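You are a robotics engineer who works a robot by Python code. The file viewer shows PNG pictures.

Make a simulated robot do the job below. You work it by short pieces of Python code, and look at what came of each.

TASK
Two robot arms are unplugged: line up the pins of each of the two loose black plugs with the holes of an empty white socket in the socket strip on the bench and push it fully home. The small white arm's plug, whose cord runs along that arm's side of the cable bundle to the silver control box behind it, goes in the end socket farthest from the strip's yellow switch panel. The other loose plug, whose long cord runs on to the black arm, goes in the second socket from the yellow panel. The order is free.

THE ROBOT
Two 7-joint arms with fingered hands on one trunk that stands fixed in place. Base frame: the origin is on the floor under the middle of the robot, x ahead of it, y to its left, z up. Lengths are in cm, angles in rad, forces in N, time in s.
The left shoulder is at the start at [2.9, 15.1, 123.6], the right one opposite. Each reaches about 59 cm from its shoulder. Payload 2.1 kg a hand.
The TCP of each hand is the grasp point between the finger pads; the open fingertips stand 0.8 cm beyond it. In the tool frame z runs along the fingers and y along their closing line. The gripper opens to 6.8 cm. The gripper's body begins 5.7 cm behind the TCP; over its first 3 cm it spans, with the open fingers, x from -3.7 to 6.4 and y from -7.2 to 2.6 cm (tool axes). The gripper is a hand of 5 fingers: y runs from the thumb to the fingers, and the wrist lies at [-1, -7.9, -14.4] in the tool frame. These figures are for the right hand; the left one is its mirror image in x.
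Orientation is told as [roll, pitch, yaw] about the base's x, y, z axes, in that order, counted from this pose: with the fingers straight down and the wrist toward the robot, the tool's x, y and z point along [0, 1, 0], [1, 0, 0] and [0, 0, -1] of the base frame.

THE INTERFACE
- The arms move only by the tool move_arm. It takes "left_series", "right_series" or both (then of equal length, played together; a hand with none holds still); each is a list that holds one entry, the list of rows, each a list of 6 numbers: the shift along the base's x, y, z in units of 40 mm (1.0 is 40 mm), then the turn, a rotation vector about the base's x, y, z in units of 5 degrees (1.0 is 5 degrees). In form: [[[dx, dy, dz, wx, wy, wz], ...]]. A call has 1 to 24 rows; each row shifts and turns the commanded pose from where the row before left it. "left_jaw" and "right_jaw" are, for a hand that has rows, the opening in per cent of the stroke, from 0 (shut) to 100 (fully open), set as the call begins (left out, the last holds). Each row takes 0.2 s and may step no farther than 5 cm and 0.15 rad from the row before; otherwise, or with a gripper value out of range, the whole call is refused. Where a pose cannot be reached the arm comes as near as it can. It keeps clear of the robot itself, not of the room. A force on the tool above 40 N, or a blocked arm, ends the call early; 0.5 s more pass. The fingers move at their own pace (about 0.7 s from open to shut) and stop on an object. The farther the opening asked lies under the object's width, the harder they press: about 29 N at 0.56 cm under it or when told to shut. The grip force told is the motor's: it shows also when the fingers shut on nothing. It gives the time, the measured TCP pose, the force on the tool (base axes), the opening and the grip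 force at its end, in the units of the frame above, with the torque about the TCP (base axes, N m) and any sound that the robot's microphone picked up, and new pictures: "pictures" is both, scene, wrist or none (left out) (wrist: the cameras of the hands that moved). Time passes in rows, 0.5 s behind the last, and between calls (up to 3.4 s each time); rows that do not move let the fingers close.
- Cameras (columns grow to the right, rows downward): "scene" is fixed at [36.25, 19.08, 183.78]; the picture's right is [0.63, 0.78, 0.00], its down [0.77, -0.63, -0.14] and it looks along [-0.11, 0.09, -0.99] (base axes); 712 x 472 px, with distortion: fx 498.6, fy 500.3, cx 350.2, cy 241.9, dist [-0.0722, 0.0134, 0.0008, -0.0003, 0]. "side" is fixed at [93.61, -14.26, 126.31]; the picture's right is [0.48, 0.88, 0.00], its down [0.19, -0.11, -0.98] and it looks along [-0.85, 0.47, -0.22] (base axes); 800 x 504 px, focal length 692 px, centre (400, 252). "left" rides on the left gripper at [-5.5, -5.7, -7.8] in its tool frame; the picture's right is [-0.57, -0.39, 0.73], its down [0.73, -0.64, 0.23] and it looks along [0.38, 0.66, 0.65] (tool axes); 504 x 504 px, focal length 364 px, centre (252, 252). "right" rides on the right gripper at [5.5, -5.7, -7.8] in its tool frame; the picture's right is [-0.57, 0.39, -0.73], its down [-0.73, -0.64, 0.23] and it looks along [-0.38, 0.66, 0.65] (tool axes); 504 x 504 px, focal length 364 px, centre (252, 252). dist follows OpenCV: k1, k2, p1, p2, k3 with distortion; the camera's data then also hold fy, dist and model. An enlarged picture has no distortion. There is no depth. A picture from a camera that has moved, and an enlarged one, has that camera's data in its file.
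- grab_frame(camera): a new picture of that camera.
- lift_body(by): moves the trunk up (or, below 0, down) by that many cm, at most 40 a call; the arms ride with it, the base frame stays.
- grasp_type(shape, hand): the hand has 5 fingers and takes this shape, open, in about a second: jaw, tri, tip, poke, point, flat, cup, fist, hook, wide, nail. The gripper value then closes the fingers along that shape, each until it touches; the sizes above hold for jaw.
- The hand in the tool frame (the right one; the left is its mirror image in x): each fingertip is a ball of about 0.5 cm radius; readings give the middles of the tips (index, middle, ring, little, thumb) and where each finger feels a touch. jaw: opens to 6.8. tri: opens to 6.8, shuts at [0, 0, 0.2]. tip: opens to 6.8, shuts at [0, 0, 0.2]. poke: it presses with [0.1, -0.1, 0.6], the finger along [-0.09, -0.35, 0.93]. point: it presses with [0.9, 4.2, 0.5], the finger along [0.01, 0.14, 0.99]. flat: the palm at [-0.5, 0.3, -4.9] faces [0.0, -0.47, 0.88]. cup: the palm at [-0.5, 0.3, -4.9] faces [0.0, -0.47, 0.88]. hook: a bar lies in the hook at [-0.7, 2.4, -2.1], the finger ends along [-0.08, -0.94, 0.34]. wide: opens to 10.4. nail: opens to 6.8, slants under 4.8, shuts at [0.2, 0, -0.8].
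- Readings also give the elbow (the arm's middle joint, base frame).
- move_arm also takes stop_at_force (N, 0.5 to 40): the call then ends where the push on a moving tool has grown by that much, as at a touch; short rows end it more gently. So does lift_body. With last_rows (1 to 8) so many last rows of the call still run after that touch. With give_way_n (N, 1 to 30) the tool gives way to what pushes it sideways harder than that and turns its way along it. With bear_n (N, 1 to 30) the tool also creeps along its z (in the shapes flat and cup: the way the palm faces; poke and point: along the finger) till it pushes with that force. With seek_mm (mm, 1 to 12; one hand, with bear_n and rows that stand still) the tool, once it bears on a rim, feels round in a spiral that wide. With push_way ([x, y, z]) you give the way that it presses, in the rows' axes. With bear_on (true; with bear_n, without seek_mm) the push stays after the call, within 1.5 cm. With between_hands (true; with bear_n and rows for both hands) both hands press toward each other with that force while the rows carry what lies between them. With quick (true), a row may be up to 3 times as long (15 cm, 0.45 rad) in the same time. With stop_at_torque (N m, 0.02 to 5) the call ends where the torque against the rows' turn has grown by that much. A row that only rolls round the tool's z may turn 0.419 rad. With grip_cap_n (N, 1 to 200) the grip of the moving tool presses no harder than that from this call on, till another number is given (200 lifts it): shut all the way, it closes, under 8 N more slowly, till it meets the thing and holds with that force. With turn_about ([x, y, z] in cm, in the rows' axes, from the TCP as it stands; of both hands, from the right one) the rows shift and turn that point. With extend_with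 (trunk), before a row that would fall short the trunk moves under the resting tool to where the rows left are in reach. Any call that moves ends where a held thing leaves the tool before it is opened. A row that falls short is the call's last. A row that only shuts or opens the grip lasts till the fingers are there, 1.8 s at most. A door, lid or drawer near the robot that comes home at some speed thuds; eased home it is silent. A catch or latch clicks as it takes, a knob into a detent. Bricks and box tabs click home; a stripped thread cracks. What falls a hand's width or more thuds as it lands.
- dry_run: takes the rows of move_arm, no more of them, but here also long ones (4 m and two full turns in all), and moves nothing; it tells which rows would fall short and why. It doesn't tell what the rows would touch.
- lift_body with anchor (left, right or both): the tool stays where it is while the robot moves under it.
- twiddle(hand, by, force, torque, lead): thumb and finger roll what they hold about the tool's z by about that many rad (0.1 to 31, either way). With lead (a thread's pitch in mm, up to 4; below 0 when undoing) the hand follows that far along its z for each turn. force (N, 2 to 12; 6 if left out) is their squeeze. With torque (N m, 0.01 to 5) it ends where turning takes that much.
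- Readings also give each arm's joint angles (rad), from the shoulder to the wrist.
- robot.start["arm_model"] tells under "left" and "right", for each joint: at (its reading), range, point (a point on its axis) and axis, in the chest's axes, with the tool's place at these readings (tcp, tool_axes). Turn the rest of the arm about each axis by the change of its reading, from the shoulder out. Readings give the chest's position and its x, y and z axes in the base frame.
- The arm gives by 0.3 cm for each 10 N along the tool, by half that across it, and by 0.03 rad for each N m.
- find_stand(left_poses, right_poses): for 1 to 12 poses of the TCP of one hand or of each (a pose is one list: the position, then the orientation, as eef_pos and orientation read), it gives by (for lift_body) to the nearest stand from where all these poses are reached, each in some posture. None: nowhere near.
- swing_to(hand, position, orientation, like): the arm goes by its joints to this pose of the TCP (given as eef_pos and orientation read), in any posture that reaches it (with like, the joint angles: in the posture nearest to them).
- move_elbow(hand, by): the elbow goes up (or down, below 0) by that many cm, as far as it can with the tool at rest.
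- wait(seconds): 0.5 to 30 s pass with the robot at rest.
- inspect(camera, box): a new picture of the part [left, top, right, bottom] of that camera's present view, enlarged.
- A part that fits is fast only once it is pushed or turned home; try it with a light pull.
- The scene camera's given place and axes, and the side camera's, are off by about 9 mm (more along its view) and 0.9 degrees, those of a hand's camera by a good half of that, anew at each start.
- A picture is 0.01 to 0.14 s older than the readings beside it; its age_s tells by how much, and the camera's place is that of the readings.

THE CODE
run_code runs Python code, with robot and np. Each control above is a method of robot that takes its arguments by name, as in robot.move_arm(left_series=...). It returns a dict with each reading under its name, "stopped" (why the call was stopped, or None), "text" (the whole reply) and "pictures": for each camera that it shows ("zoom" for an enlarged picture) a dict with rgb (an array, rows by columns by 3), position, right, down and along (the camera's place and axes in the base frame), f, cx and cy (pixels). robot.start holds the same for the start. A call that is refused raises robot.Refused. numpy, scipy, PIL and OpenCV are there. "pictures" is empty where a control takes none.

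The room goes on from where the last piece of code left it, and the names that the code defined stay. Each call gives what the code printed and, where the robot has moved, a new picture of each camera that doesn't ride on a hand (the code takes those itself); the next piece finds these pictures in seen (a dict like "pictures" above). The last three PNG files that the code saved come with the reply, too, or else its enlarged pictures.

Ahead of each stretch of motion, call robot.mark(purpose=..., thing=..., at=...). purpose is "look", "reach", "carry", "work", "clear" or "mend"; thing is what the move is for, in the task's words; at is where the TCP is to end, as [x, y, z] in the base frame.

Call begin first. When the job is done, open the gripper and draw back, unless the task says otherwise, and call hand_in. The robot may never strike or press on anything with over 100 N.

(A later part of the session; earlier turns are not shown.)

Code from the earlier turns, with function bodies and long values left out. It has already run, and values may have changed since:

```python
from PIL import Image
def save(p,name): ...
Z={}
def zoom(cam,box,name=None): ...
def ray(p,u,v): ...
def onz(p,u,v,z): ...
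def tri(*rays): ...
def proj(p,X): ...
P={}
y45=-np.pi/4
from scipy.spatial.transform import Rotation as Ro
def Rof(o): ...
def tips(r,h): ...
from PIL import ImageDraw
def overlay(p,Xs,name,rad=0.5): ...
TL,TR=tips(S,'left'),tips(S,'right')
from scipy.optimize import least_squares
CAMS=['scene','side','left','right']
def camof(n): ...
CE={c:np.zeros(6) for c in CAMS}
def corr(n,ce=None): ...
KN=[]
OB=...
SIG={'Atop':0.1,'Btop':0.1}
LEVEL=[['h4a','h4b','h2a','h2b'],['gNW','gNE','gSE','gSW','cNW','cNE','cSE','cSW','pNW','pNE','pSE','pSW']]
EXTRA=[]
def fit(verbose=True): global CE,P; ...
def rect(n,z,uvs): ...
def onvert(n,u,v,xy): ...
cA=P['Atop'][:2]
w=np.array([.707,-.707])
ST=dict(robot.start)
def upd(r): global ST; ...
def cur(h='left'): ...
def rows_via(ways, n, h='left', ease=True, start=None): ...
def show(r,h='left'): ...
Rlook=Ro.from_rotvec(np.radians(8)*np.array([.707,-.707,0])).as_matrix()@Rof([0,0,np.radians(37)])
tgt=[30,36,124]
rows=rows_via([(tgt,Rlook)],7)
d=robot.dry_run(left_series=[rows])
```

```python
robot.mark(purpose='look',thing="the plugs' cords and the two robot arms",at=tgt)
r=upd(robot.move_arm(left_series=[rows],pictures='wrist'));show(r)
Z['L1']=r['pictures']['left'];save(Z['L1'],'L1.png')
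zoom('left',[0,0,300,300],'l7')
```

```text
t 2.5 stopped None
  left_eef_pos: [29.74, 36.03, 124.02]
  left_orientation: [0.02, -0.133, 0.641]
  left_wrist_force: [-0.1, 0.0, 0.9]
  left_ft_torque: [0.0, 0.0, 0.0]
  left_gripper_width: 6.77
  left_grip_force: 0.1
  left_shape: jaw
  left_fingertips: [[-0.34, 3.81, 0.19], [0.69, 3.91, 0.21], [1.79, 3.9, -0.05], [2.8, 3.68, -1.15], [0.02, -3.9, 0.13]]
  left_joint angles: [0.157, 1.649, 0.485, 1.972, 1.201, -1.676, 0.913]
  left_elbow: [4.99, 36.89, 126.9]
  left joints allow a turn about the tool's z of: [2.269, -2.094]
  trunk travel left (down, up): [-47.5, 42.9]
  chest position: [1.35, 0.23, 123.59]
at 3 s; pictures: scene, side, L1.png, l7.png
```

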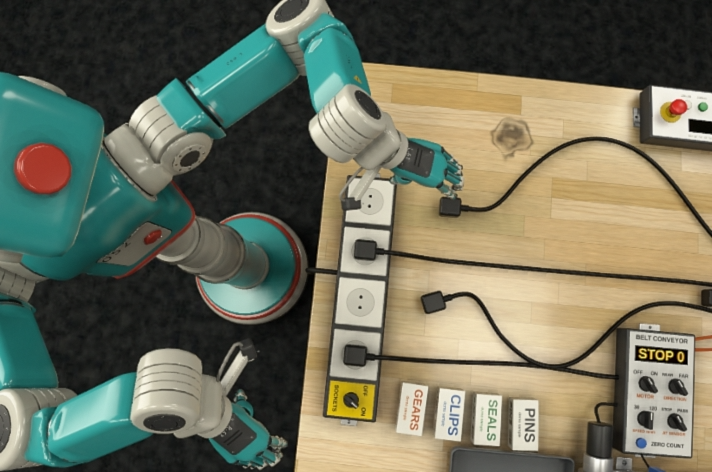

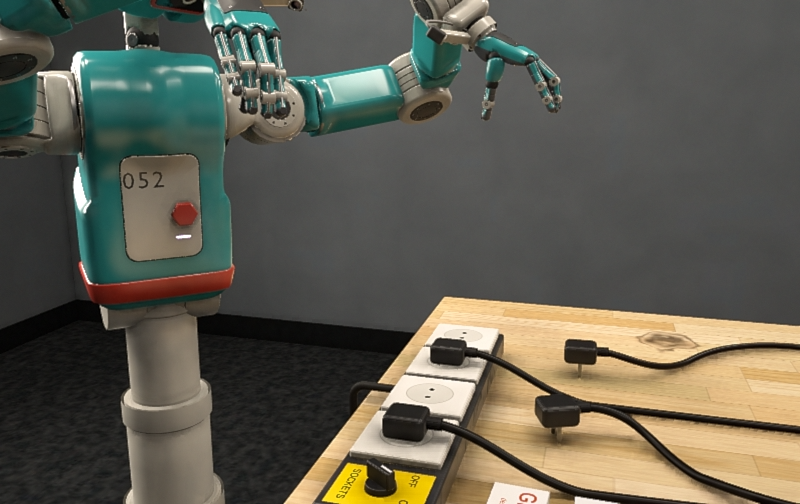

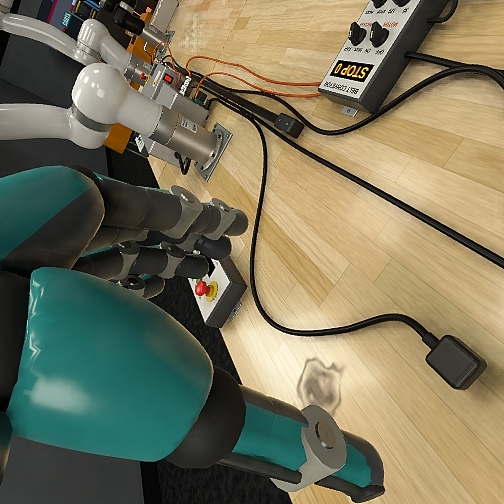

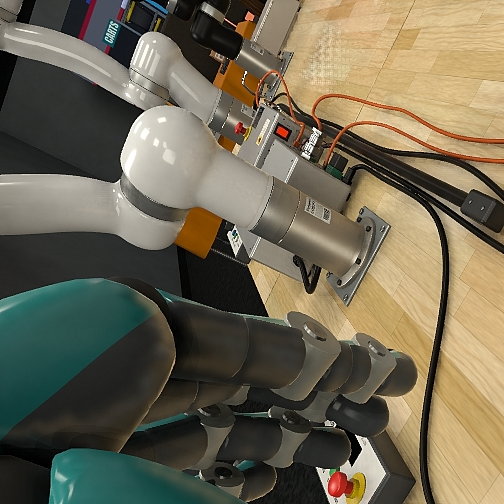

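```python
zoom('left',[170,55,290,175],'l8');zoom('left',[110,0,230,120],'l9');zoom('left',[400,310,500,410],'l10')
```

```text
at 3 s; pictures: l8.png, l9.png, l10.png
```

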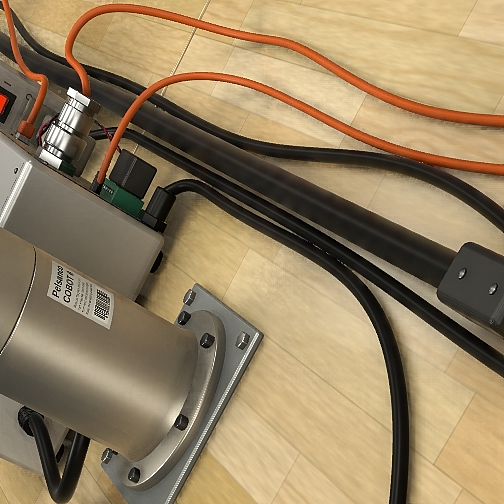

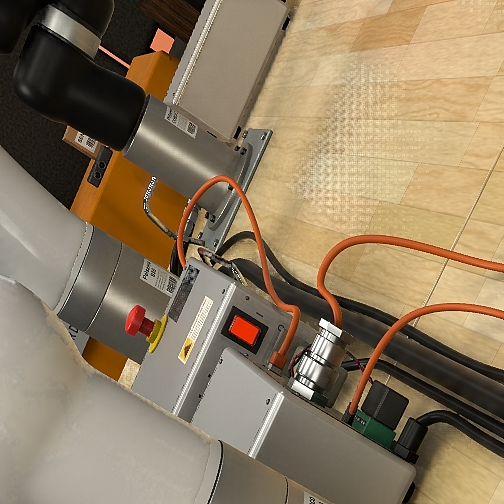

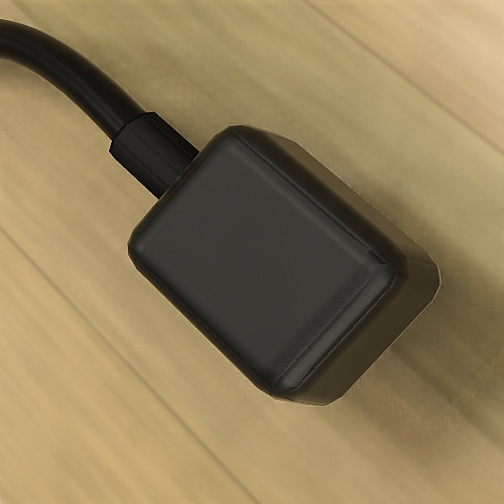

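```python
OB['Atop'].append(('l10',256,257))
robot.mark(purpose='reach',thing="the small white arm's plug",at=[32.4,45.0,94.4])
r=upd(robot.lift_body(by=-12));show(r)
print(r['right_eef_pos'],r['chest axes'])
r=upd(robot.grasp_type(shape='tri',hand='left'));show(r)
def Rg(phi,lam): return Rof([np.radians(lam),0,np.radians(phi-90)])
RA=Rg(47,18)
rows=rows_via([([32.4,45.0,101],RA)],14)
print(robot.dry_run(left_series=[rows])['text'])
rows2=rows_via([([32.4,45.0,101],RA),([32.4,45.0,94.3],RA)],20)
print(robot.dry_run(left_series=[rows2])['text'])
```

```text
t 4.5 stopped None
  left_eef_pos: [29.6, 36.09, 112.07]
  left_orientation: [0.02, -0.133, 0.641]
  left_wrist_force: [-0.3, -0.8, -0.2]
  left_ft_torque: [0.02, -0.02, 0.0]
  left_gripper_width: 6.77
  left_grip_force: 0.2
  left_shape: jaw
  left_fingertips: [[-0.34, 3.81, 0.19], [0.69, 3.91, 0.21], [1.79, 3.9, -0.05], [2.8, 3.68, -1.15], [0.02, -3.9, 0.13]]
  left_joint angles: [0.499, 1.628, 0.229, 2.004, 1.206, -1.719, 0.901]
  left_elbow: [5.6, 37.22, 114.27]
  trunk travel left (down, up): [-35.5, 54.9]
  chest position: [2.18, 0.18, 111.46]
[38.99, 2.78, 112.96] [[0.9964, -0.0002, -0.0851], [0.0, 1.0, -0.002], [0.0851, 0.002, 0.9964]]
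t 5.4 stopped None
  left_eef_pos: [29.63, 36.1, 112.03]
  left_orientation: [0.019, -0.135, 0.642]
  left_wrist_force: [0.6, 0.0, 0.7]
  left_ft_torque: [-0.01, 0.0, 0.0]
  left_gripper_width: 6.45
  left_grip_force: 0.0
  left_shape: tri
  left_fingertips: [[-0.59, 3.72, 0.2], [0.62, 3.9, 0.38], [1.75, -0.47, -3.24], [2.37, -0.59, -3.74], [0.02, -3.9, 0.13]]
  left_joint angles: [0.499, 1.628, 0.229, 2.004, 1.206, -1.719, 0.901]
  left_elbow: [5.6, 37.22, 114.27]
  trunk travel left (down, up): [-35.5, 54.9]
  chest position: [2.2, 0.19, 111.46]
every row is in reach
left fingertips at the last pose, as now bent (base frame): [[34.9, 41.9, 100.6], [35.7, 42.7, 100.9], [32.5, 45.7, 104.6], [32.8, 46.2, 105.2], [29.6, 47.6, 100.9]]
every row is in reach
left fingertips at the last pose, as now bent (base frame): [[34.9, 42.0, 93.9], [35.8, 42.8, 94.2], [32.5, 45.7, 97.9], [32.8, 46.2, 98.5], [29.6, 47.6, 94.2]]
at 5 s; pictures: scene, side
```

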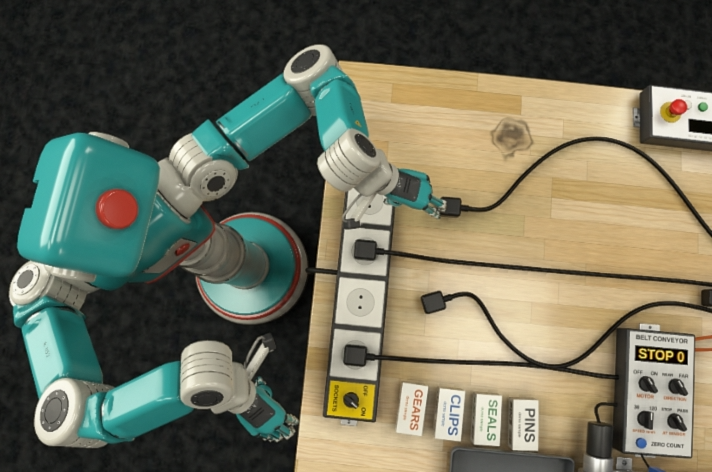

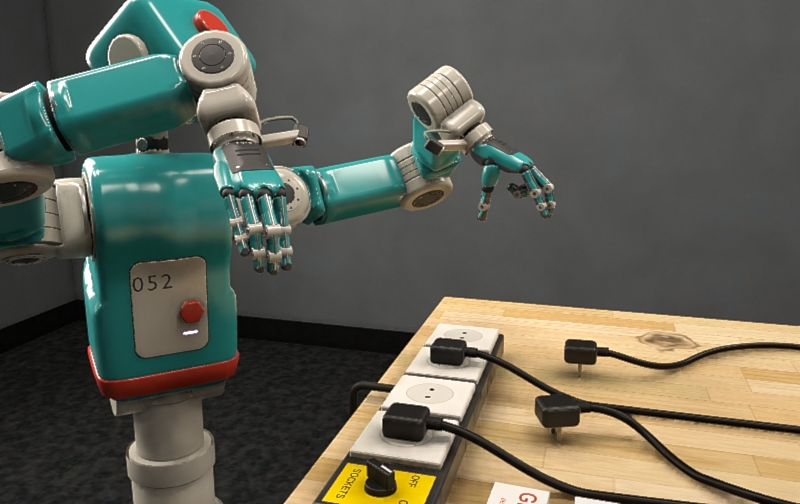

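```python
Z['L2']=robot.grab_frame(camera='left')['pictures']['left']
zoom('left',[330,230,504,404],'l11')
zoom('side',[465,150,585,230],'d5');T5=tips(ST,'left');overlay(corr('d5'),T5,'d5o')
rows=rows_via([([32.4,45.0,100],RA)],14)
r=upd(robot.move_arm(left_series=[rows],left_jaw=82,pictures='wrist'));show(r)
Z['L3']=r['pictures']['left'];T6=tips(ST,'left');overlay(corr('L3'),list(T6)+[P['Atop']],'L3o')
zoom('side',[510,270,670,390],'d6');overlay(corr('d6'),list(T6)+[P['Atop']],'d6o')
```

```text
t 8.8 stopped None
  left_eef_pos: [32.35, 44.89, 99.94]
  left_orientation: [0.315, -0.005, -0.749]
  left_wrist_force: [0.2, 0.0, 0.1]
  left_ft_torque: [0.01, 0.01, -0.05]
  left_gripper_width: 5.76
  left_grip_force: 0.0
  left_shape: tri
  left_fingertips: [[-0.55, 3.26, 0.29], [0.6, 3.29, 0.33], [1.68, -0.54, -3.71], [2.5, -0.63, -4.11], [-0.03, -3.33, 0.26]]
  left_joint angles: [0.539, 1.208, 0.288, 1.143, 1.431, -1.578, -1.286]
  left_elbow: [9.09, 35.79, 106.1]
  left joints allow a turn about the tool's z of: [0.524, -4.014]
  trunk travel left (down, up): [-35.5, 54.9]
  chest position: [2.22, 0.23, 111.46]
at 9 s; pictures: scene, side, L3o.png, d6.png, d6o.png
```

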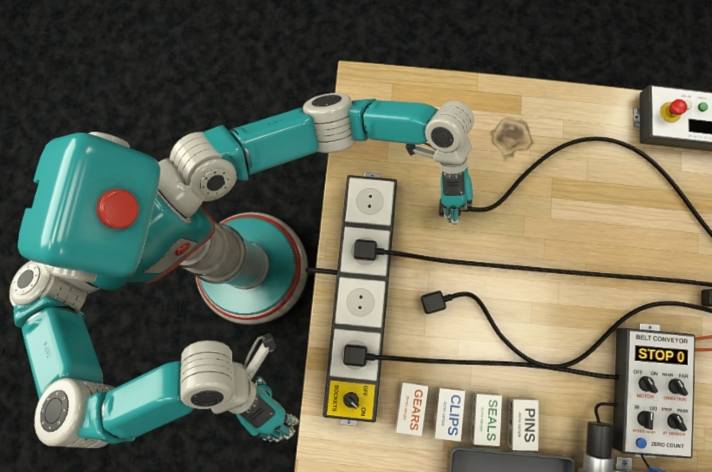

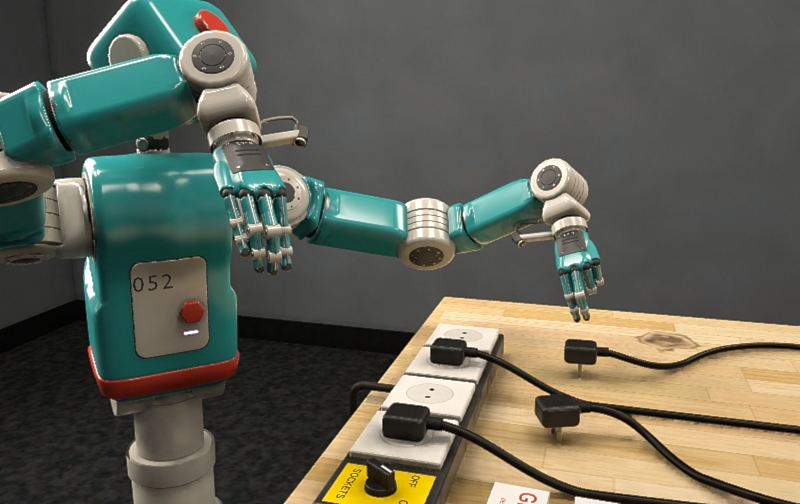

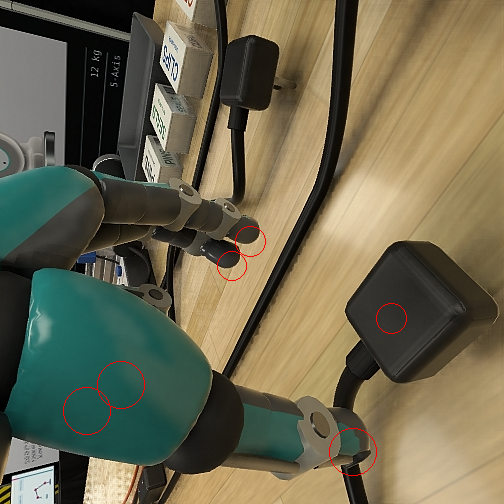

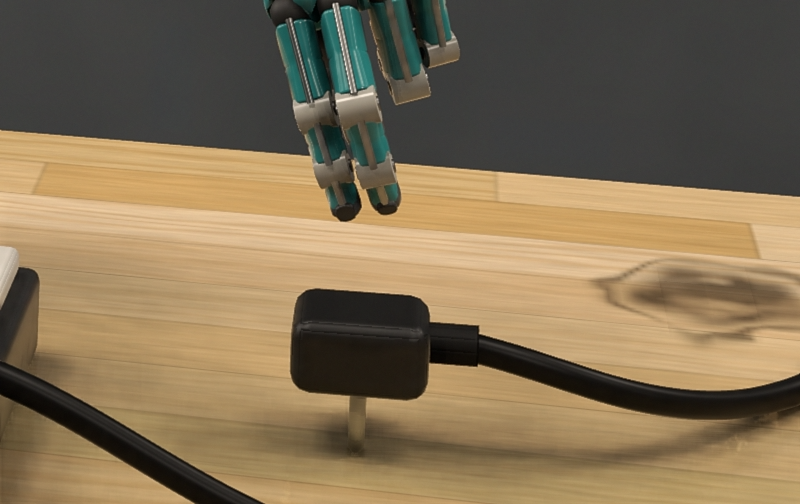

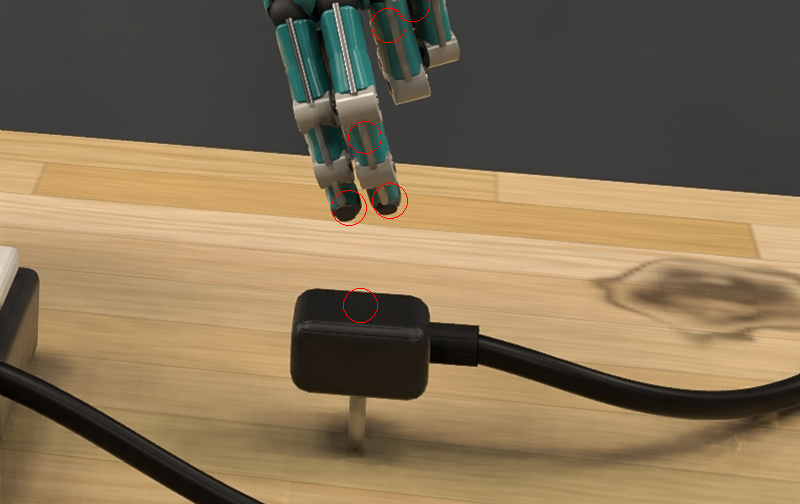

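```python
zoom('left',[330,225,504,399],'l12');zoom('left',[140,0,320,180],'l13');zoom('scene',[420,175,490,235],'s6')
print([proj(corr('s6'),X) for X in T6])
```

```text
[array([323.27, 351.27]), array([376.11, 352.61]), array([409.97, 136.88]), array([447.68, 126.98]), array([355.27,  61.96])]
at 9 s; pictures: l12.png, l13.png, s6.png
```

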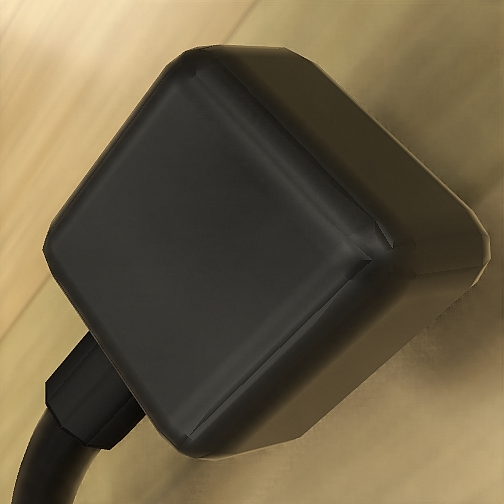

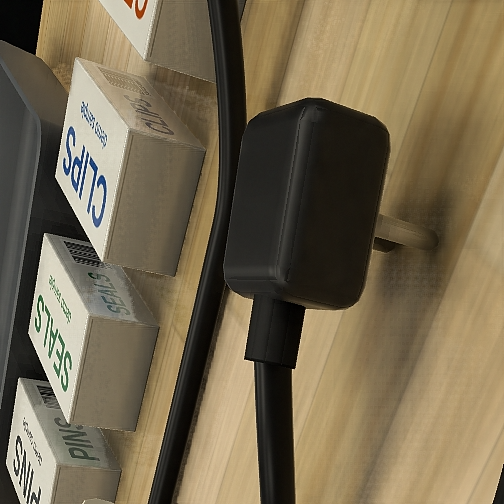

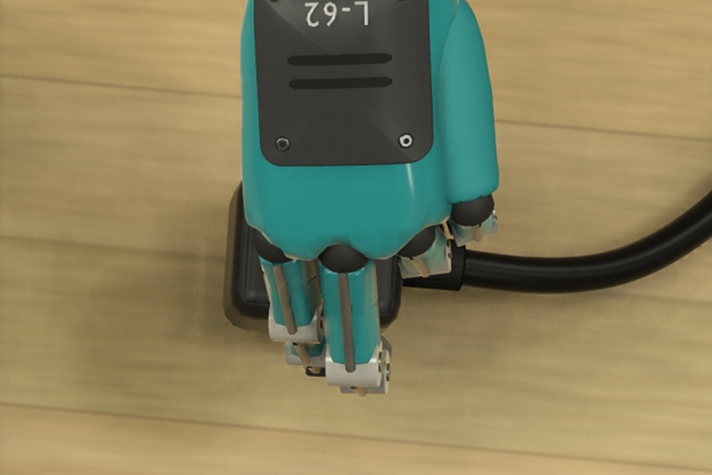

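```python
OB['Atop'].append(('l12',190,251));OB['Btop'].append(('l13',256,200))
OB['cNW'].append(('l13',120,138));OB['cNE'].append(('l13',103,257));OB['cSW'].append(('l13',76,58));OB['cSE'].append(('l13',56,175));OB['gNE'].append(('l13',145,59))
KN+= [('d6',T6[0],(345,204),.08),('d6',T6[1],(385,198),.08),('s6',T6[0],(314,352),.12),('L3',T6[0],(244,230),.12),('L3',T6[1],(225,253),.12),('L3',T6[4],(347,435),.12)]
# drop the far thumb guess, loosen the hand-picked box corners
KN=[k for k in KN if k[0]!='l4']
for k in OB:
    if k[0] in 'gcp':SIG[k]=0.07
fit()
def plugpts(c,phi,L=3.9,W=3.4,H=2.3,Rt=None):
    a=np.radians(phi);M=Ro.from_euler('z',a).as_matrix()
    if Rt is not None:M=Rt@M
    segs=[]
    cs=[(-1,-1),(1,-1),(1,1),(-1,1)]
    for i in range(4):
        p,q=cs[i],cs[(i+1)%4]
        for z in(0,-H):segs.append(([p[0]*L/2,p[1]*W/2,z],[q[0]*L/2,q[1]*W/2,z]))
        segs.append(([p[0]*L/2,p[1]*W/2,0],[p[0]*L/2,p[1]*W/2,-H]))
    for s in(-1,1):segs.append(([0,s*.95,-H],[0,s*.95,-H-1.9]))
    return [(c+M@np.array(p),c+M@np.array(q)) for p,q in segs]
def wire(n,segs,name,pts=()):
    p=corr(n);im=Image.fromarray(np.asarray(p['rgb']).astype(np.uint8));d=ImageDraw.Draw(im)
    for a,b in segs:d.line([tuple(proj(p,a)),tuple(proj(p,b))],fill=(0,255,0))
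    for X in pts:
        u,v=proj(p,X);d.ellipse([u-3,v-3,u+3,v+3],outline=(255,0,0))
    im.save(name+'.png')
wire('l12',plugpts(P['Atop'],47),'o1');wire('d6',plugpts(P['Atop'],47),'o2');wire('l13',plugpts(P['Btop'],66.4),'o3')
```

```text
K d2 [-0.18  0.12]
K l5 [-0.08 -0.18]
K l5 [-0.07 -0.32]
K l5 [-0.04 -0.28]
K s6 [0.17 0.01]
K L3 [0.15 0.19]
K L3 [0.07 0.16]
Atop s1 [-0.06  0.04]
Atop d1 [-0.11  0.09]
Atop l10 [-0.15  0.06]
Btop l1 [-0.12  0.02]
Btop l13 [ 0.07 -0.06]
gNE d4 [-0.06  0.03]
gSW r1 [ 0.   -0.09]
cNW s5 [ 0.23 -0.03]
cNW l6 [ 0.03 -0.08]
cNW d4 [ 0.09 -0.04]
cNW l13 [ 0.28 -0.17]
cNE s5 [-0.08  0.04]
cNE l13 [-0.04  0.1 ]
cSE l13 [-0.05  0.07]
cSW r1 [0.01 0.16]
pNW s5 [ 0.16 -0.11]
pNW l6 [ 0.12 -0.13]
pNE l6 [-0.07 -0.  ]
pSE l6 [0.02 0.07]
scene [ 0.28 -0.03 -1.38] [ 0.43 -0.67  0.48]
side [-0.61  0.12 -0.12] [-0.5   0.21  0.02]
left [-0.05  0.52  1.12] [ 0.04 -0.56  0.  ]
right [ 0.13 -0.03  0.6 ] [-0.14  0.08 -0.01]
h4a [21.49 34.98 94.92] [0.09 0.08 0.07]
h4b [22.83 33.63 94.92] [0.09 0.08 0.07]
h2a [34.62 21.79 94.92] [0.08 0.07 0.07]
h2b [35.97 20.43 94.92] [0.08 0.07 0.07]
Atop [32.39 45.09 95.23] [0.08 0.07 0.11]
Btop [43.67 31.27 95.24] [0.09 0.08 0.09]
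at 9 s; pictures: o1.png, o2.png, o3.png
```

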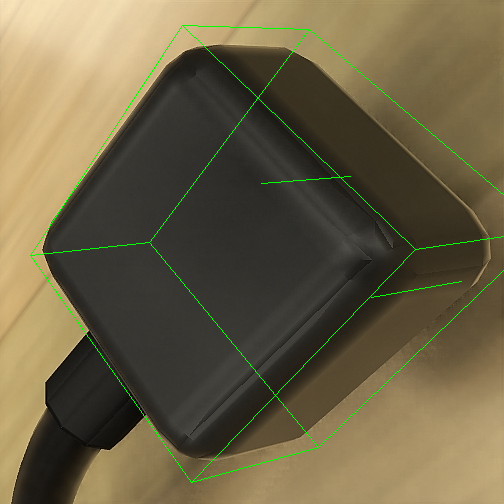

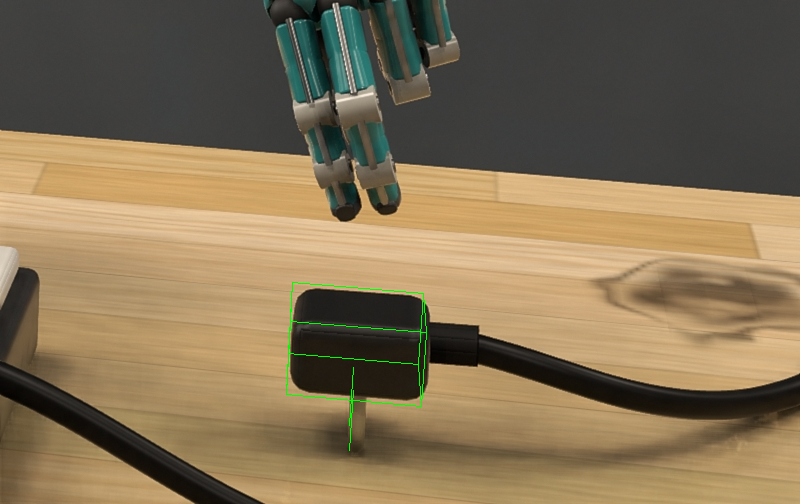

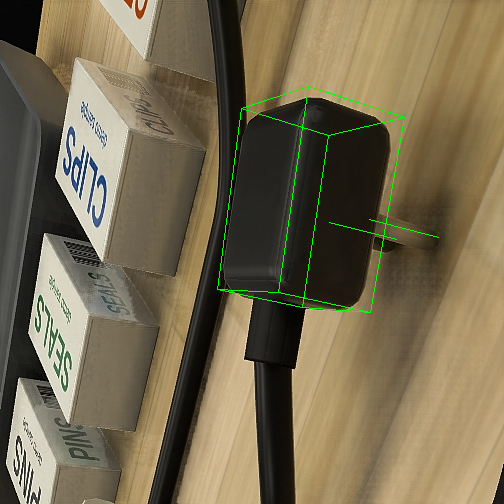

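```python
gA=np.array([32.43,45.13,94.58])
robot.mark(purpose='reach',thing="the small white arm's plug",at=list(gA))
r=upd(robot.move_arm(left_series=[rows_via([(gA,RA)],6)]));show(r)
Z['L4']=robot.grab_frame(camera='left')['pictures']['left'];save(Z['L4'],'L4.png')
zoom('side',[520,300,640,390],'d7')
if r['stopped'] is None and np.linalg.norm(cur()[0]-gA)<0.35:
    r=upd(robot.move_arm(left_series=[[[0]*6]*2],left_jaw=0,pictures='wrist'));show(r)
    Z['L5']=r['pictures']['left'];save(Z['L5'],'L5.png')
    zoom('side',[520,300,640,390],'d8')
```

```text
t 10.4 stopped None
  left_eef_pos: [32.48, 45.13, 94.6]
  left_orientation: [0.313, 0.002, -0.755]
  left_wrist_force: [0.9, 0.7, -0.3]
  left_ft_torque: [-0.01, 0.02, -0.01]
  left_gripper_width: 5.76
  left_grip_force: 0.1
  left_shape: tri
  left_fingertips: [[-0.55, 3.26, 0.29], [0.6, 3.29, 0.33], [1.68, -0.54, -3.71], [2.5, -0.63, -4.11], [-0.03, -3.33, 0.26]]
  left_joint angles: [0.407, 1.117, 0.339, 1.098, 1.4, -1.475, -1.4]
  left_elbow: [8.89, 35.06, 103.66]
  left joints allow a turn about the tool's z of: [0.524, -3.84]
  trunk travel left (down, up): [-35.5, 54.9]
  chest position: [2.22, 0.23, 111.46]
t 12.3 stopped None
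  left_eef_pos: [32.49, 45.14, 94.61]
  left_orientation: [0.313, 0.002, -0.755]
  left_wrist_force: [0.0, -0.3, 0.2]
  left_mean force: [0.03, -0.04, 0.01]
  left_ft_torque: [0.0, -0.03, 0.03]
  left_gripper_width: 2.4
  left_grip_force: 29.1
  left_shape: tri
  left_fingertips: [[-0.62, 1.66, 0.35], [0.6, 1.64, 0.24], [1.7, -0.5, -3.78], [2.39, -0.58, -4.32], [-0.05, -2.44, 0.14]]
  left_touch: [[-0.57, 1.48, 0.31], [0.58, 1.41, 0.24], -, -, [-0.06, -2.17, 0.14]]
  left_joint angles: [0.407, 1.117, 0.339, 1.098, 1.4, -1.475, -1.4]
  left_elbow: [8.89, 35.06, 103.66]
  left joints allow a turn about the tool's z of: [0.524, -3.84]
  trunk travel left (down, up): [-35.5, 54.9]
  chest position: [2.23, 0.23, 111.46]
at 12 s; pictures: scene, side, d7.png, L5.png, d8.png
```

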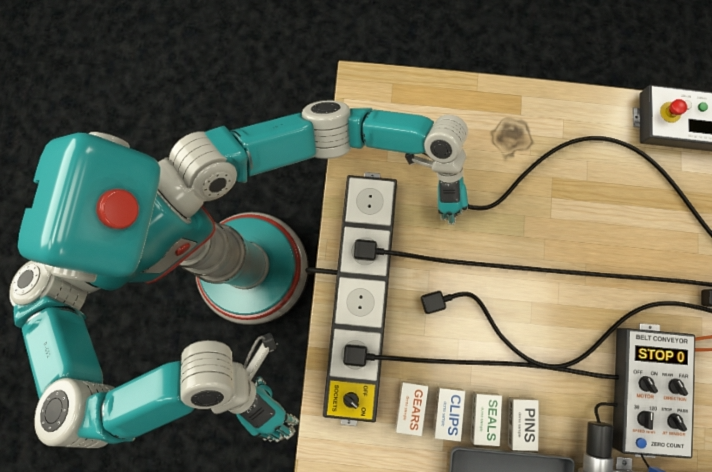

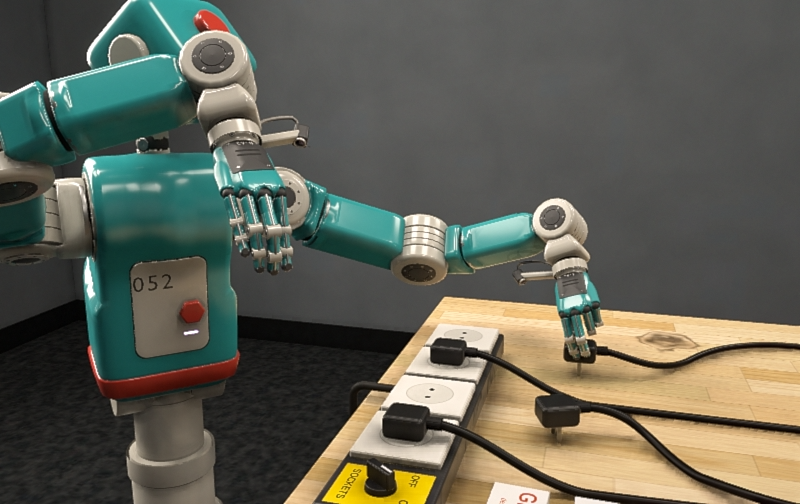

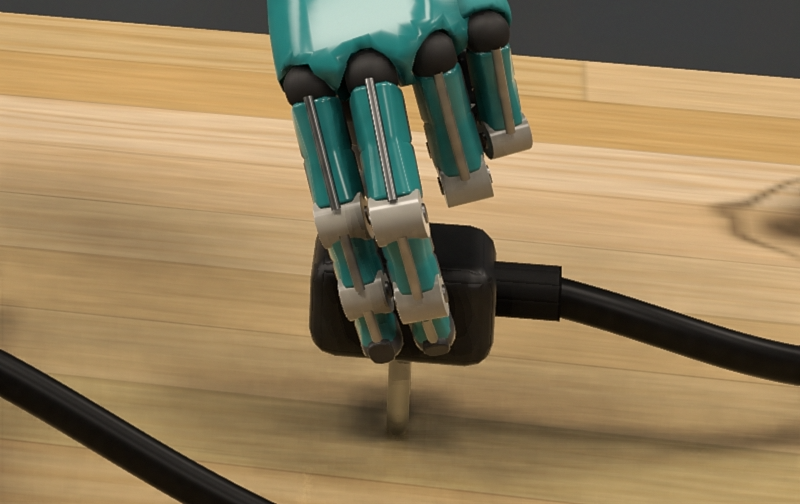

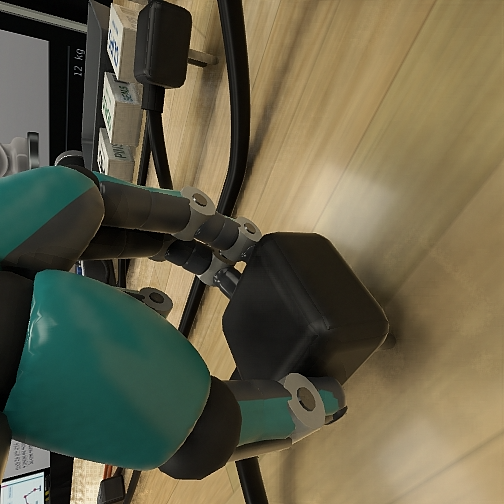

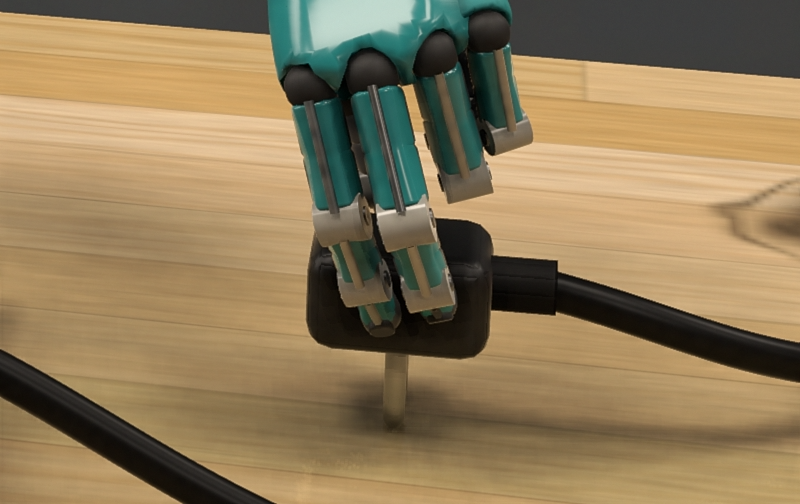

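```python
from scipy.ndimage import map_coordinates, gaussian_filter
from scipy.spatial import ConvexHull
DIM=np.array([4.0,3.6,2.4,0.42])
_sp=np.random.RandomState(0).randn(600,3);_sp/=np.linalg.norm(_sp,axis=1)[:,None]
def projn(p,X):
    d=X-p['position'];z=d@p['along'];return np.c_[p['cx']+p['f']*(d@p['right'])/z,p['cy']+p['f']*(d@p['down'])/z]
def hull(p,c,M,dim):
    h=dim[:3]/2-dim[3]
    V=np.array([[a,b,d] for a in(-1,1) for b in(-1,1) for d in(-1,1)])*h
    X=(V[:,None]+_sp[None]*dim[3]).reshape(-1,3)@M.T+c
    uv=projn(p,X);return uv[ConvexHull(uv).vertices]
def edges(n,c,M,dim,rng_cm=0.3,N=90,excl=()):
    p=corr(n);H=hull(p,c,M,dim);H=np.r_[H,H[:1]]
    s=np.r_[0,np.cumsum(np.linalg.norm(np.diff(H,axis=0),axis=1))]
    t=np.linspace(0,s[-1],N,endpoint=False);Q=np.c_[np.interp(t,s,H[:,0]),np.interp(t,s,H[:,1])]
    T=np.roll(Q,-1,0)-np.roll(Q,1,0);Nn=np.c_[T[:,1],-T[:,0]];Nn/=np.linalg.norm(Nn,axis=1)[:,None]
    if ((Q-Q.mean(0))*Nn).sum()<0:Nn=-Nn
    ppc=p['f']/((c-p['position'])@p['along']);k=max(4,rng_cm*ppc)
    im=np.asarray(p['rgb']).astype(float);g=gaussian_filter(im[...,0],0.7)
    out=[]
    for q,nn in zip(Q,Nn):
        a=np.arange(-k-4,k+4,0.25);xy=q+a[:,None]*nn
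        if xy.min()<1 or xy[:,0].max()>im.shape[1]-2 or xy[:,1].max()>im.shape[0]-2:continue
        v=map_coordinates(g,[xy[:,1],xy[:,0]],order=1);dv=v[8:]-v[:-8];i=np.argmax(dv[12:-12])+16
        vi,vo=v[max(i-12,0)],v[min(i+12,len(v)-1)]
        if vi<85 and vo>vi+35 and vo>80:
            e=xy[i]
            if not any(b[0]<e[0]<b[2] and b[1]<e[1]<b[3] for b in excl):out.append(e+0.5)
    return np.array(out).reshape(-1,2)
def silres(p,E,c,M,dim):
    D=((E[:,0]-p['cx'])/p['f'])[:,None]*p['right']+((E[:,1]-p['cy'])/p['f'])[:,None]*p['down']+p['along']
    D/=np.linalg.norm(D,axis=1)[:,None];D=D@M;o=(p['position']-c)@M;h=dim[:3]/2-dim[3]
    t0=-(D@o);lo,hi=t0-4,t0+4
    def f(t):
        q=np.abs(o+t[:,None]*D)-h;return np.linalg.norm(np.maximum(q,0),axis=1)+np.minimum(q.max(1),0)
    for _ in range(34):
        a=lo+(hi-lo)*.382;b=lo+(hi-lo)*.618;m=f(a)<f(b);hi=np.where(m,b,hi);lo=np.where(m,lo,a)
    return f((lo+hi)/2)-dim[3]
def drawfit(n,c,M,dim,E=None,pts=()):
    p=corr(n);im=Image.fromarray(np.asarray(p['rgb']).astype(np.uint8));d=ImageDraw.Draw(im)
    H=hull(p,c,M,dim);d.line([tuple(x) for x in np.r_[H,H[:1]]],fill=(0,255,0))
    for s in(-1,1):d.line([tuple(proj(p,c+M@[0,s*.95,-dim[2]/2])),tuple(proj(p,c+M@[0,s*.95,-dim[2]/2-1.9]))],fill=(0,255,255))
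    if E is not None:
        for u,v in E:d.ellipse([u-1.5,v-1.5,u+1.5,v+1.5],fill=(255,0,0))
    for X in pts:
        u,v=proj(p,X);d.ellipse([u-3,v-3,u+3,v+3],outline=(255,0,255))
    return im
def sheet(ims,name,h=420):
    ims=[i.resize((int(i.width*h/i.height),h)) for i in ims]
    rows=[ims[i:i+3] for i in range(0,len(ims),3)];W=max(sum(i.width for i in r) for r in rows)
    S_=Image.new('RGB',(W,h*len(rows)))
    for j,r in enumerate(rows):
        x=0
        for i in r:S_.paste(i,(x,j*h));x+=i.width
    S_.save(name+'.png')
def Mz(phi):return Ro.from_euler('z',np.radians(phi)).as_matrix()
PO={'A':[P['Atop']-[0,0,1.15],Mz(47)],'B':[P['Btop']-[0,0,1.15],Mz(66.4)]}
VW={'A':['s1','d6','l2','l10','l12'],'B':['s2','d1','l1','l13']}
def joint(rng):
    global CE,DIM,P
    E={(k,n):edges(n,*PO[k],DIM,rng) for k in VW for n in VW[k]}
    keys=[k for k in OB if k not in('Atop','Btop')]
    x0=np.concatenate([CE[c] for c in CAMS]+[DIM]+[np.r_[PO[k][0],Ro.from_matrix(PO[k][1]).as_rotvec()] for k in 'AB']+[P[k] for k in keys])
    def res(x):
        ce={c:x[6*i:6*i+6] for i,c in enumerate(CAMS)};dim=x[24:28];X={k:x[40+3*i:43+3*i] for i,k in enumerate(keys)}
        cache={};out=[]
        def C(n):
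            if n not in cache: cache[n]=corr(n,ce)
            return cache[n]
        def e(n,Xx,uv):
            q=C(n);z=(Xx-q['position'])@q['along'];return (proj(q,Xx)-uv)*z/q['f']
        for c in CAMS:
            s=np.array([.5,.5,.9,.01,.01,.01]) if c in('scene','side') else np.array([.4,.4,.6,.006,.006,.006])
            out+=list(ce[c]/s)
        for n,Xx,uv,s in KN:out+=list(e(n,Xx,uv)/s)
        for k in keys:
            for n,u,v in OB[k]:out+=list(e(n,X[k],(u,v))/SIG.get(k,0.04))
        for g in LEVEL:
            zs=np.array([X[k][2] for k in g]);out+=list((zs-zs.mean())/0.04)
        for j,k in enumerate('AB'):
            q=x[28+6*j:34+6*j];M=Ro.from_rotvec(q[3:]).as_matrix()
            for n in VW[k]:out+=list(silres(C(n),E[k,n],q[:3],M,dim)/0.1)
        return np.array(out)
    s=least_squares(res,x0,loss='cauchy',f_scale=1.5,x_scale='jac',diff_step=None,max_nfev=15,jac=lambda x:np.array([(res(x+1e-4*np.eye(len(x))[i])-r0)/1e-4 for r0 in [res(x)] for i in range(len(x))]).T)
    x=s.x;CE={c:x[6*i:6*i+6] for i,c in enumerate(CAMS)};DIM=x[24:28]
    for j,k in enumerate('AB'):
        q=x[28+6*j:34+6*j];PO[k]=[q[:3],Ro.from_rotvec(q[3:]).as_matrix()]
        print(k,q[:3],Ro.from_rotvec(q[3:]).as_euler('xyz',degrees=True),[(n,len(E[k,n]),round(float(np.median(np.abs(silres(corr(n),E[k,n],*PO[k],DIM)))),3)) for n in VW[k]])
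    for i,k in enumerate(keys):P[k]=x[40+3*i:43+3*i]
    print(DIM,{c:(CE[c][:3],np.degrees(CE[c][3:])) for c in CAMS});print([P[k] for k in('h4a','h4b','h2a','h2b')])
    return E
import time;t0=time.time()
E=joint(0.3);E=joint(0.15);print(time.time()-t0)
sheet([drawfit(n,*PO[k],DIM,E[k,n]) for k in VW for n in VW[k]],'sheet')
```

```text
A [32.39 45.09 94.08] [ 0.  0. 47.] [('s1', 55, 0.054), ('d6', 83, 0.088), ('l2', 69, 0.089), ('l10', 59, 0.152), ('l12', 48, 0.077)]
B [43.67 31.27 94.09] [ 0.   0.  66.4] [('s2', 82, 0.073), ('d1', 72, 0.125), ('l1', 70, 0.118), ('l13', 56, 0.127)]
[4.   3.6  2.4  0.42] {'scene': (array([ 0.28, -0.03, -1.38]), array([ 0.43, -0.67,  0.48])), 'side': (array([-0.61,  0.12, -0.12]), array([-0.5 ,  0.21,  0.02])), 'left': (array([-0.05,  0.52,  1.12]), array([ 0.04, -0.56,  0.  ])), 'right': (array([ 0.13, -0.03,  0.6 ]), array([-0.14,  0.08, -0.01]))}
[array([21.49, 34.98, 94.92]), array([22.83, 33.63, 94.92]), array([34.62, 21.79, 94.92]), array([35.97, 20.43, 94.92])]
A [32.39 45.09 94.08] [ 0.  0. 47.] [('s1', 46, 0.046), ('d6', 79, 0.088), ('l2', 41, 0.05), ('l10', 37, 0.115), ('l12', 32, 0.035)]
B [43.67 31.27 94.09] [ 0.   0.  66.4] [('s2', 61, 0.046), ('d1', 67, 0.121), ('l1', 66, 0.111), ('l13', 51, 0.127)]
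[4.   3.6  2.4  0.42] {'scene': (array([ 0.28, -0.03, -1.38]), array([ 0.43, -0.67,  0.48])), 'side': (array([-0.61,  0.12, -0.12]), array([-0.5 ,  0.21,  0.02])), 'left': (array([-0.05,  0.52,  1.12]), array([ 0.04, -0.56,  0.  ])), 'right': (array([ 0.13, -0.03,  0.6 ]), array([-0.14,  0.08, -0.01]))}
[array([21.49, 34.98, 94.92]), array([22.83, 33.63, 94.92]), array([34.62, 21.79, 94.92]), array([35.97, 20.43, 94.92])]
4.109709739685059
at 12 s; pictures: sheet.png
```

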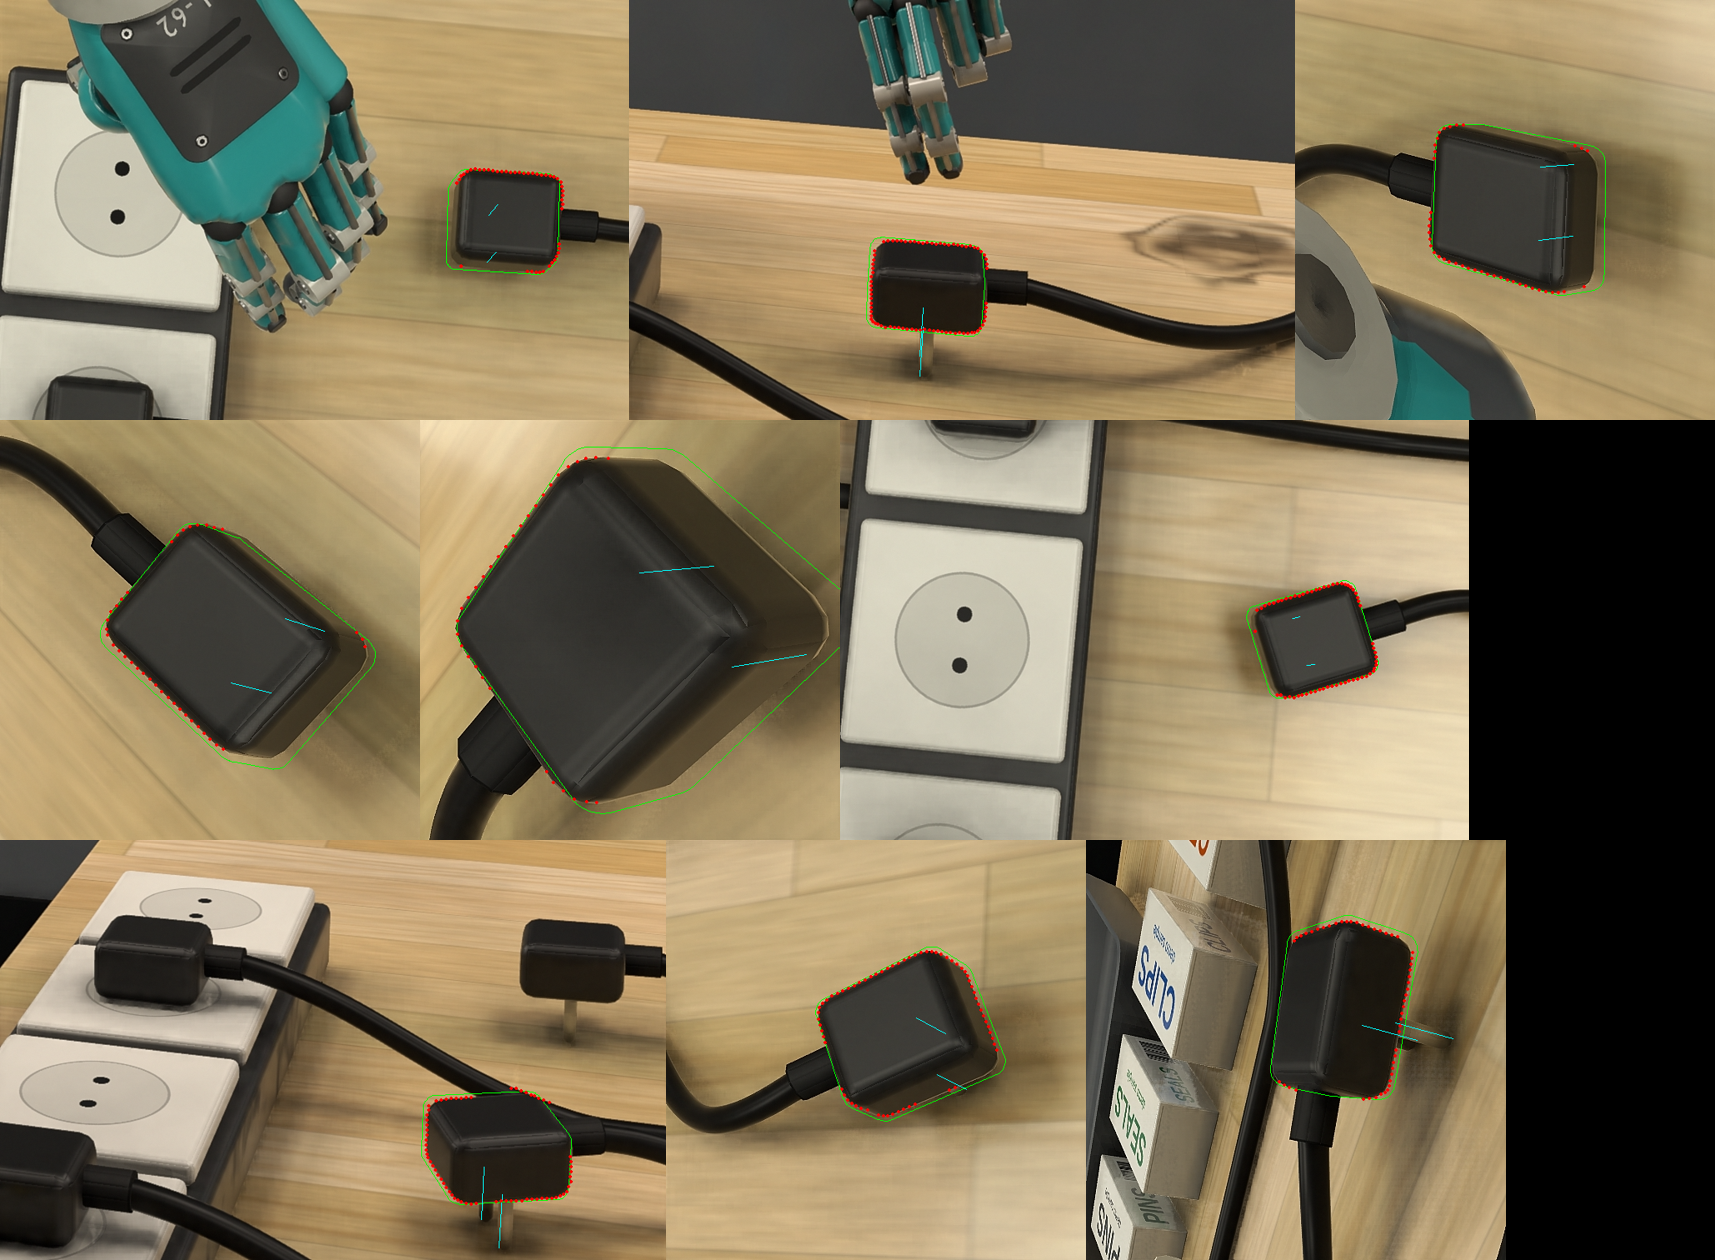

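```python
def gn(res,x0,it=8,fs=1.5,nprior=0):
    x=x0.copy()
    for _ in range(it):
        r0=res(x);J=np.array([(res(x+1e-3*e)-r0)/1e-3 for e in np.eye(len(x))]).T
        w=1/np.sqrt(1+(r0/fs)**2);w[:nprior]=1
        A=J*w[:,None];x=x-np.linalg.lstsq(A,r0*w,rcond=None)[0]
    class S_:pass
    s=S_();s.x=x;s.sd=np.sqrt(np.diag(np.linalg.pinv(A.T@A)));return s
_ls=least_squares
least_squares=lambda res,x0,**k:gn(res,x0,6,1.5,24)
E=joint(0.3);E=joint(0.2);E=joint(0.12)
least_squares=_ls
sheet([drawfit(n,*PO[k],DIM,E[k,n]) for k in VW for n in VW[k]],'sheet')
```

```text
A [32.57 45.15 94.13] [-0.28 -1.79 44.96] [('s1', 55, 0.024), ('d6', 83, 0.015), ('l2', 69, 0.007), ('l10', 59, 0.026), ('l12', 48, 0.021)]
B [43.83 31.29 94.11] [ 0.99 -2.47 67.22] [('s2', 82, 0.029), ('d1', 72, 0.019), ('l1', 70, 0.011), ('l13', 56, 0.014)]
[3.9  3.49 2.39 0.55] {'scene': (array([ 0.24, -0.04, -1.22]), array([ 0.36, -0.64,  0.47])), 'side': (array([-0.62,  0.21, -0.17]), array([-0.44,  0.22, -0.02])), 'left': (array([-0.05,  0.59,  1.22]), array([ 0.19, -0.58, -0.11])), 'right': (array([ 0.13, -0.01,  0.62]), array([-0.07,  0.13,  0.05]))}
[array([21.62, 34.91, 94.97]), array([22.95, 33.56, 94.97]), array([34.71, 21.75, 94.95]), array([36.06, 20.39, 94.95])]
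A [32.56 45.15 94.13] [ 0.13 -2.2  44.69] [('s1', 60, 0.03), ('d6', 82, 0.016), ('l2', 70, 0.008), ('l10', 57, 0.028), ('l12', 53, 0.018)]
B [43.82 31.29 94.09] [ 1.02 -2.24 67.18] [('s2', 82, 0.028), ('d1', 69, 0.022), ('l1', 70, 0.013), ('l13', 51, 0.016)]
[3.88 3.49 2.37 0.54] {'scene': (array([ 0.29, -0.01, -1.22]), array([ 0.37, -0.68,  0.44])), 'side': (array([-0.61,  0.2 , -0.2 ]), array([-0.45,  0.2 , -0.03])), 'left': (array([-0.04,  0.59,  1.23]), array([ 0.19, -0.59, -0.1 ])), 'right': (array([ 0.14, -0.01,  0.62]), array([-0.06,  0.13,  0.05]))}
[array([21.61, 34.9 , 94.96]), array([22.95, 33.55, 94.96]), array([34.72, 21.74, 94.95]), array([36.06, 20.38, 94.95])]
A [32.58 45.15 94.13] [-0.34 -2.26 44.73] [('s1', 61, 0.028), ('d6', 82, 0.017), ('l2', 69, 0.007), ('l10', 51, 0.013), ('l12', 54, 0.019)]
B [43.83 31.3  94.1 ] [ 0.51 -2.17 67.1 ] [('s2', 82, 0.025), ('d1', 68, 0.019), ('l1', 70, 0.015), ('l13', 51, 0.012)]
[3.88 3.51 2.37 0.56] {'scene': (array([ 0.24,  0.01, -1.18]), array([ 0.38, -0.63,  0.44])), 'side': (array([-0.6 ,  0.16, -0.2 ]), array([-0.49,  0.2 , -0.05])), 'left': (array([-0.05,  0.59,  1.26]), array([ 0.2 , -0.58, -0.09])), 'right': (array([ 0.14, -0.02,  0.62]), array([-0.06,  0.12,  0.05]))}
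[array([21.63, 34.91, 94.95]), array([22.96, 33.56, 94.96]), array([34.73, 21.75, 94.94]), array([36.07, 20.4 , 94.94])]
at 12 s; pictures: sheet.png
```

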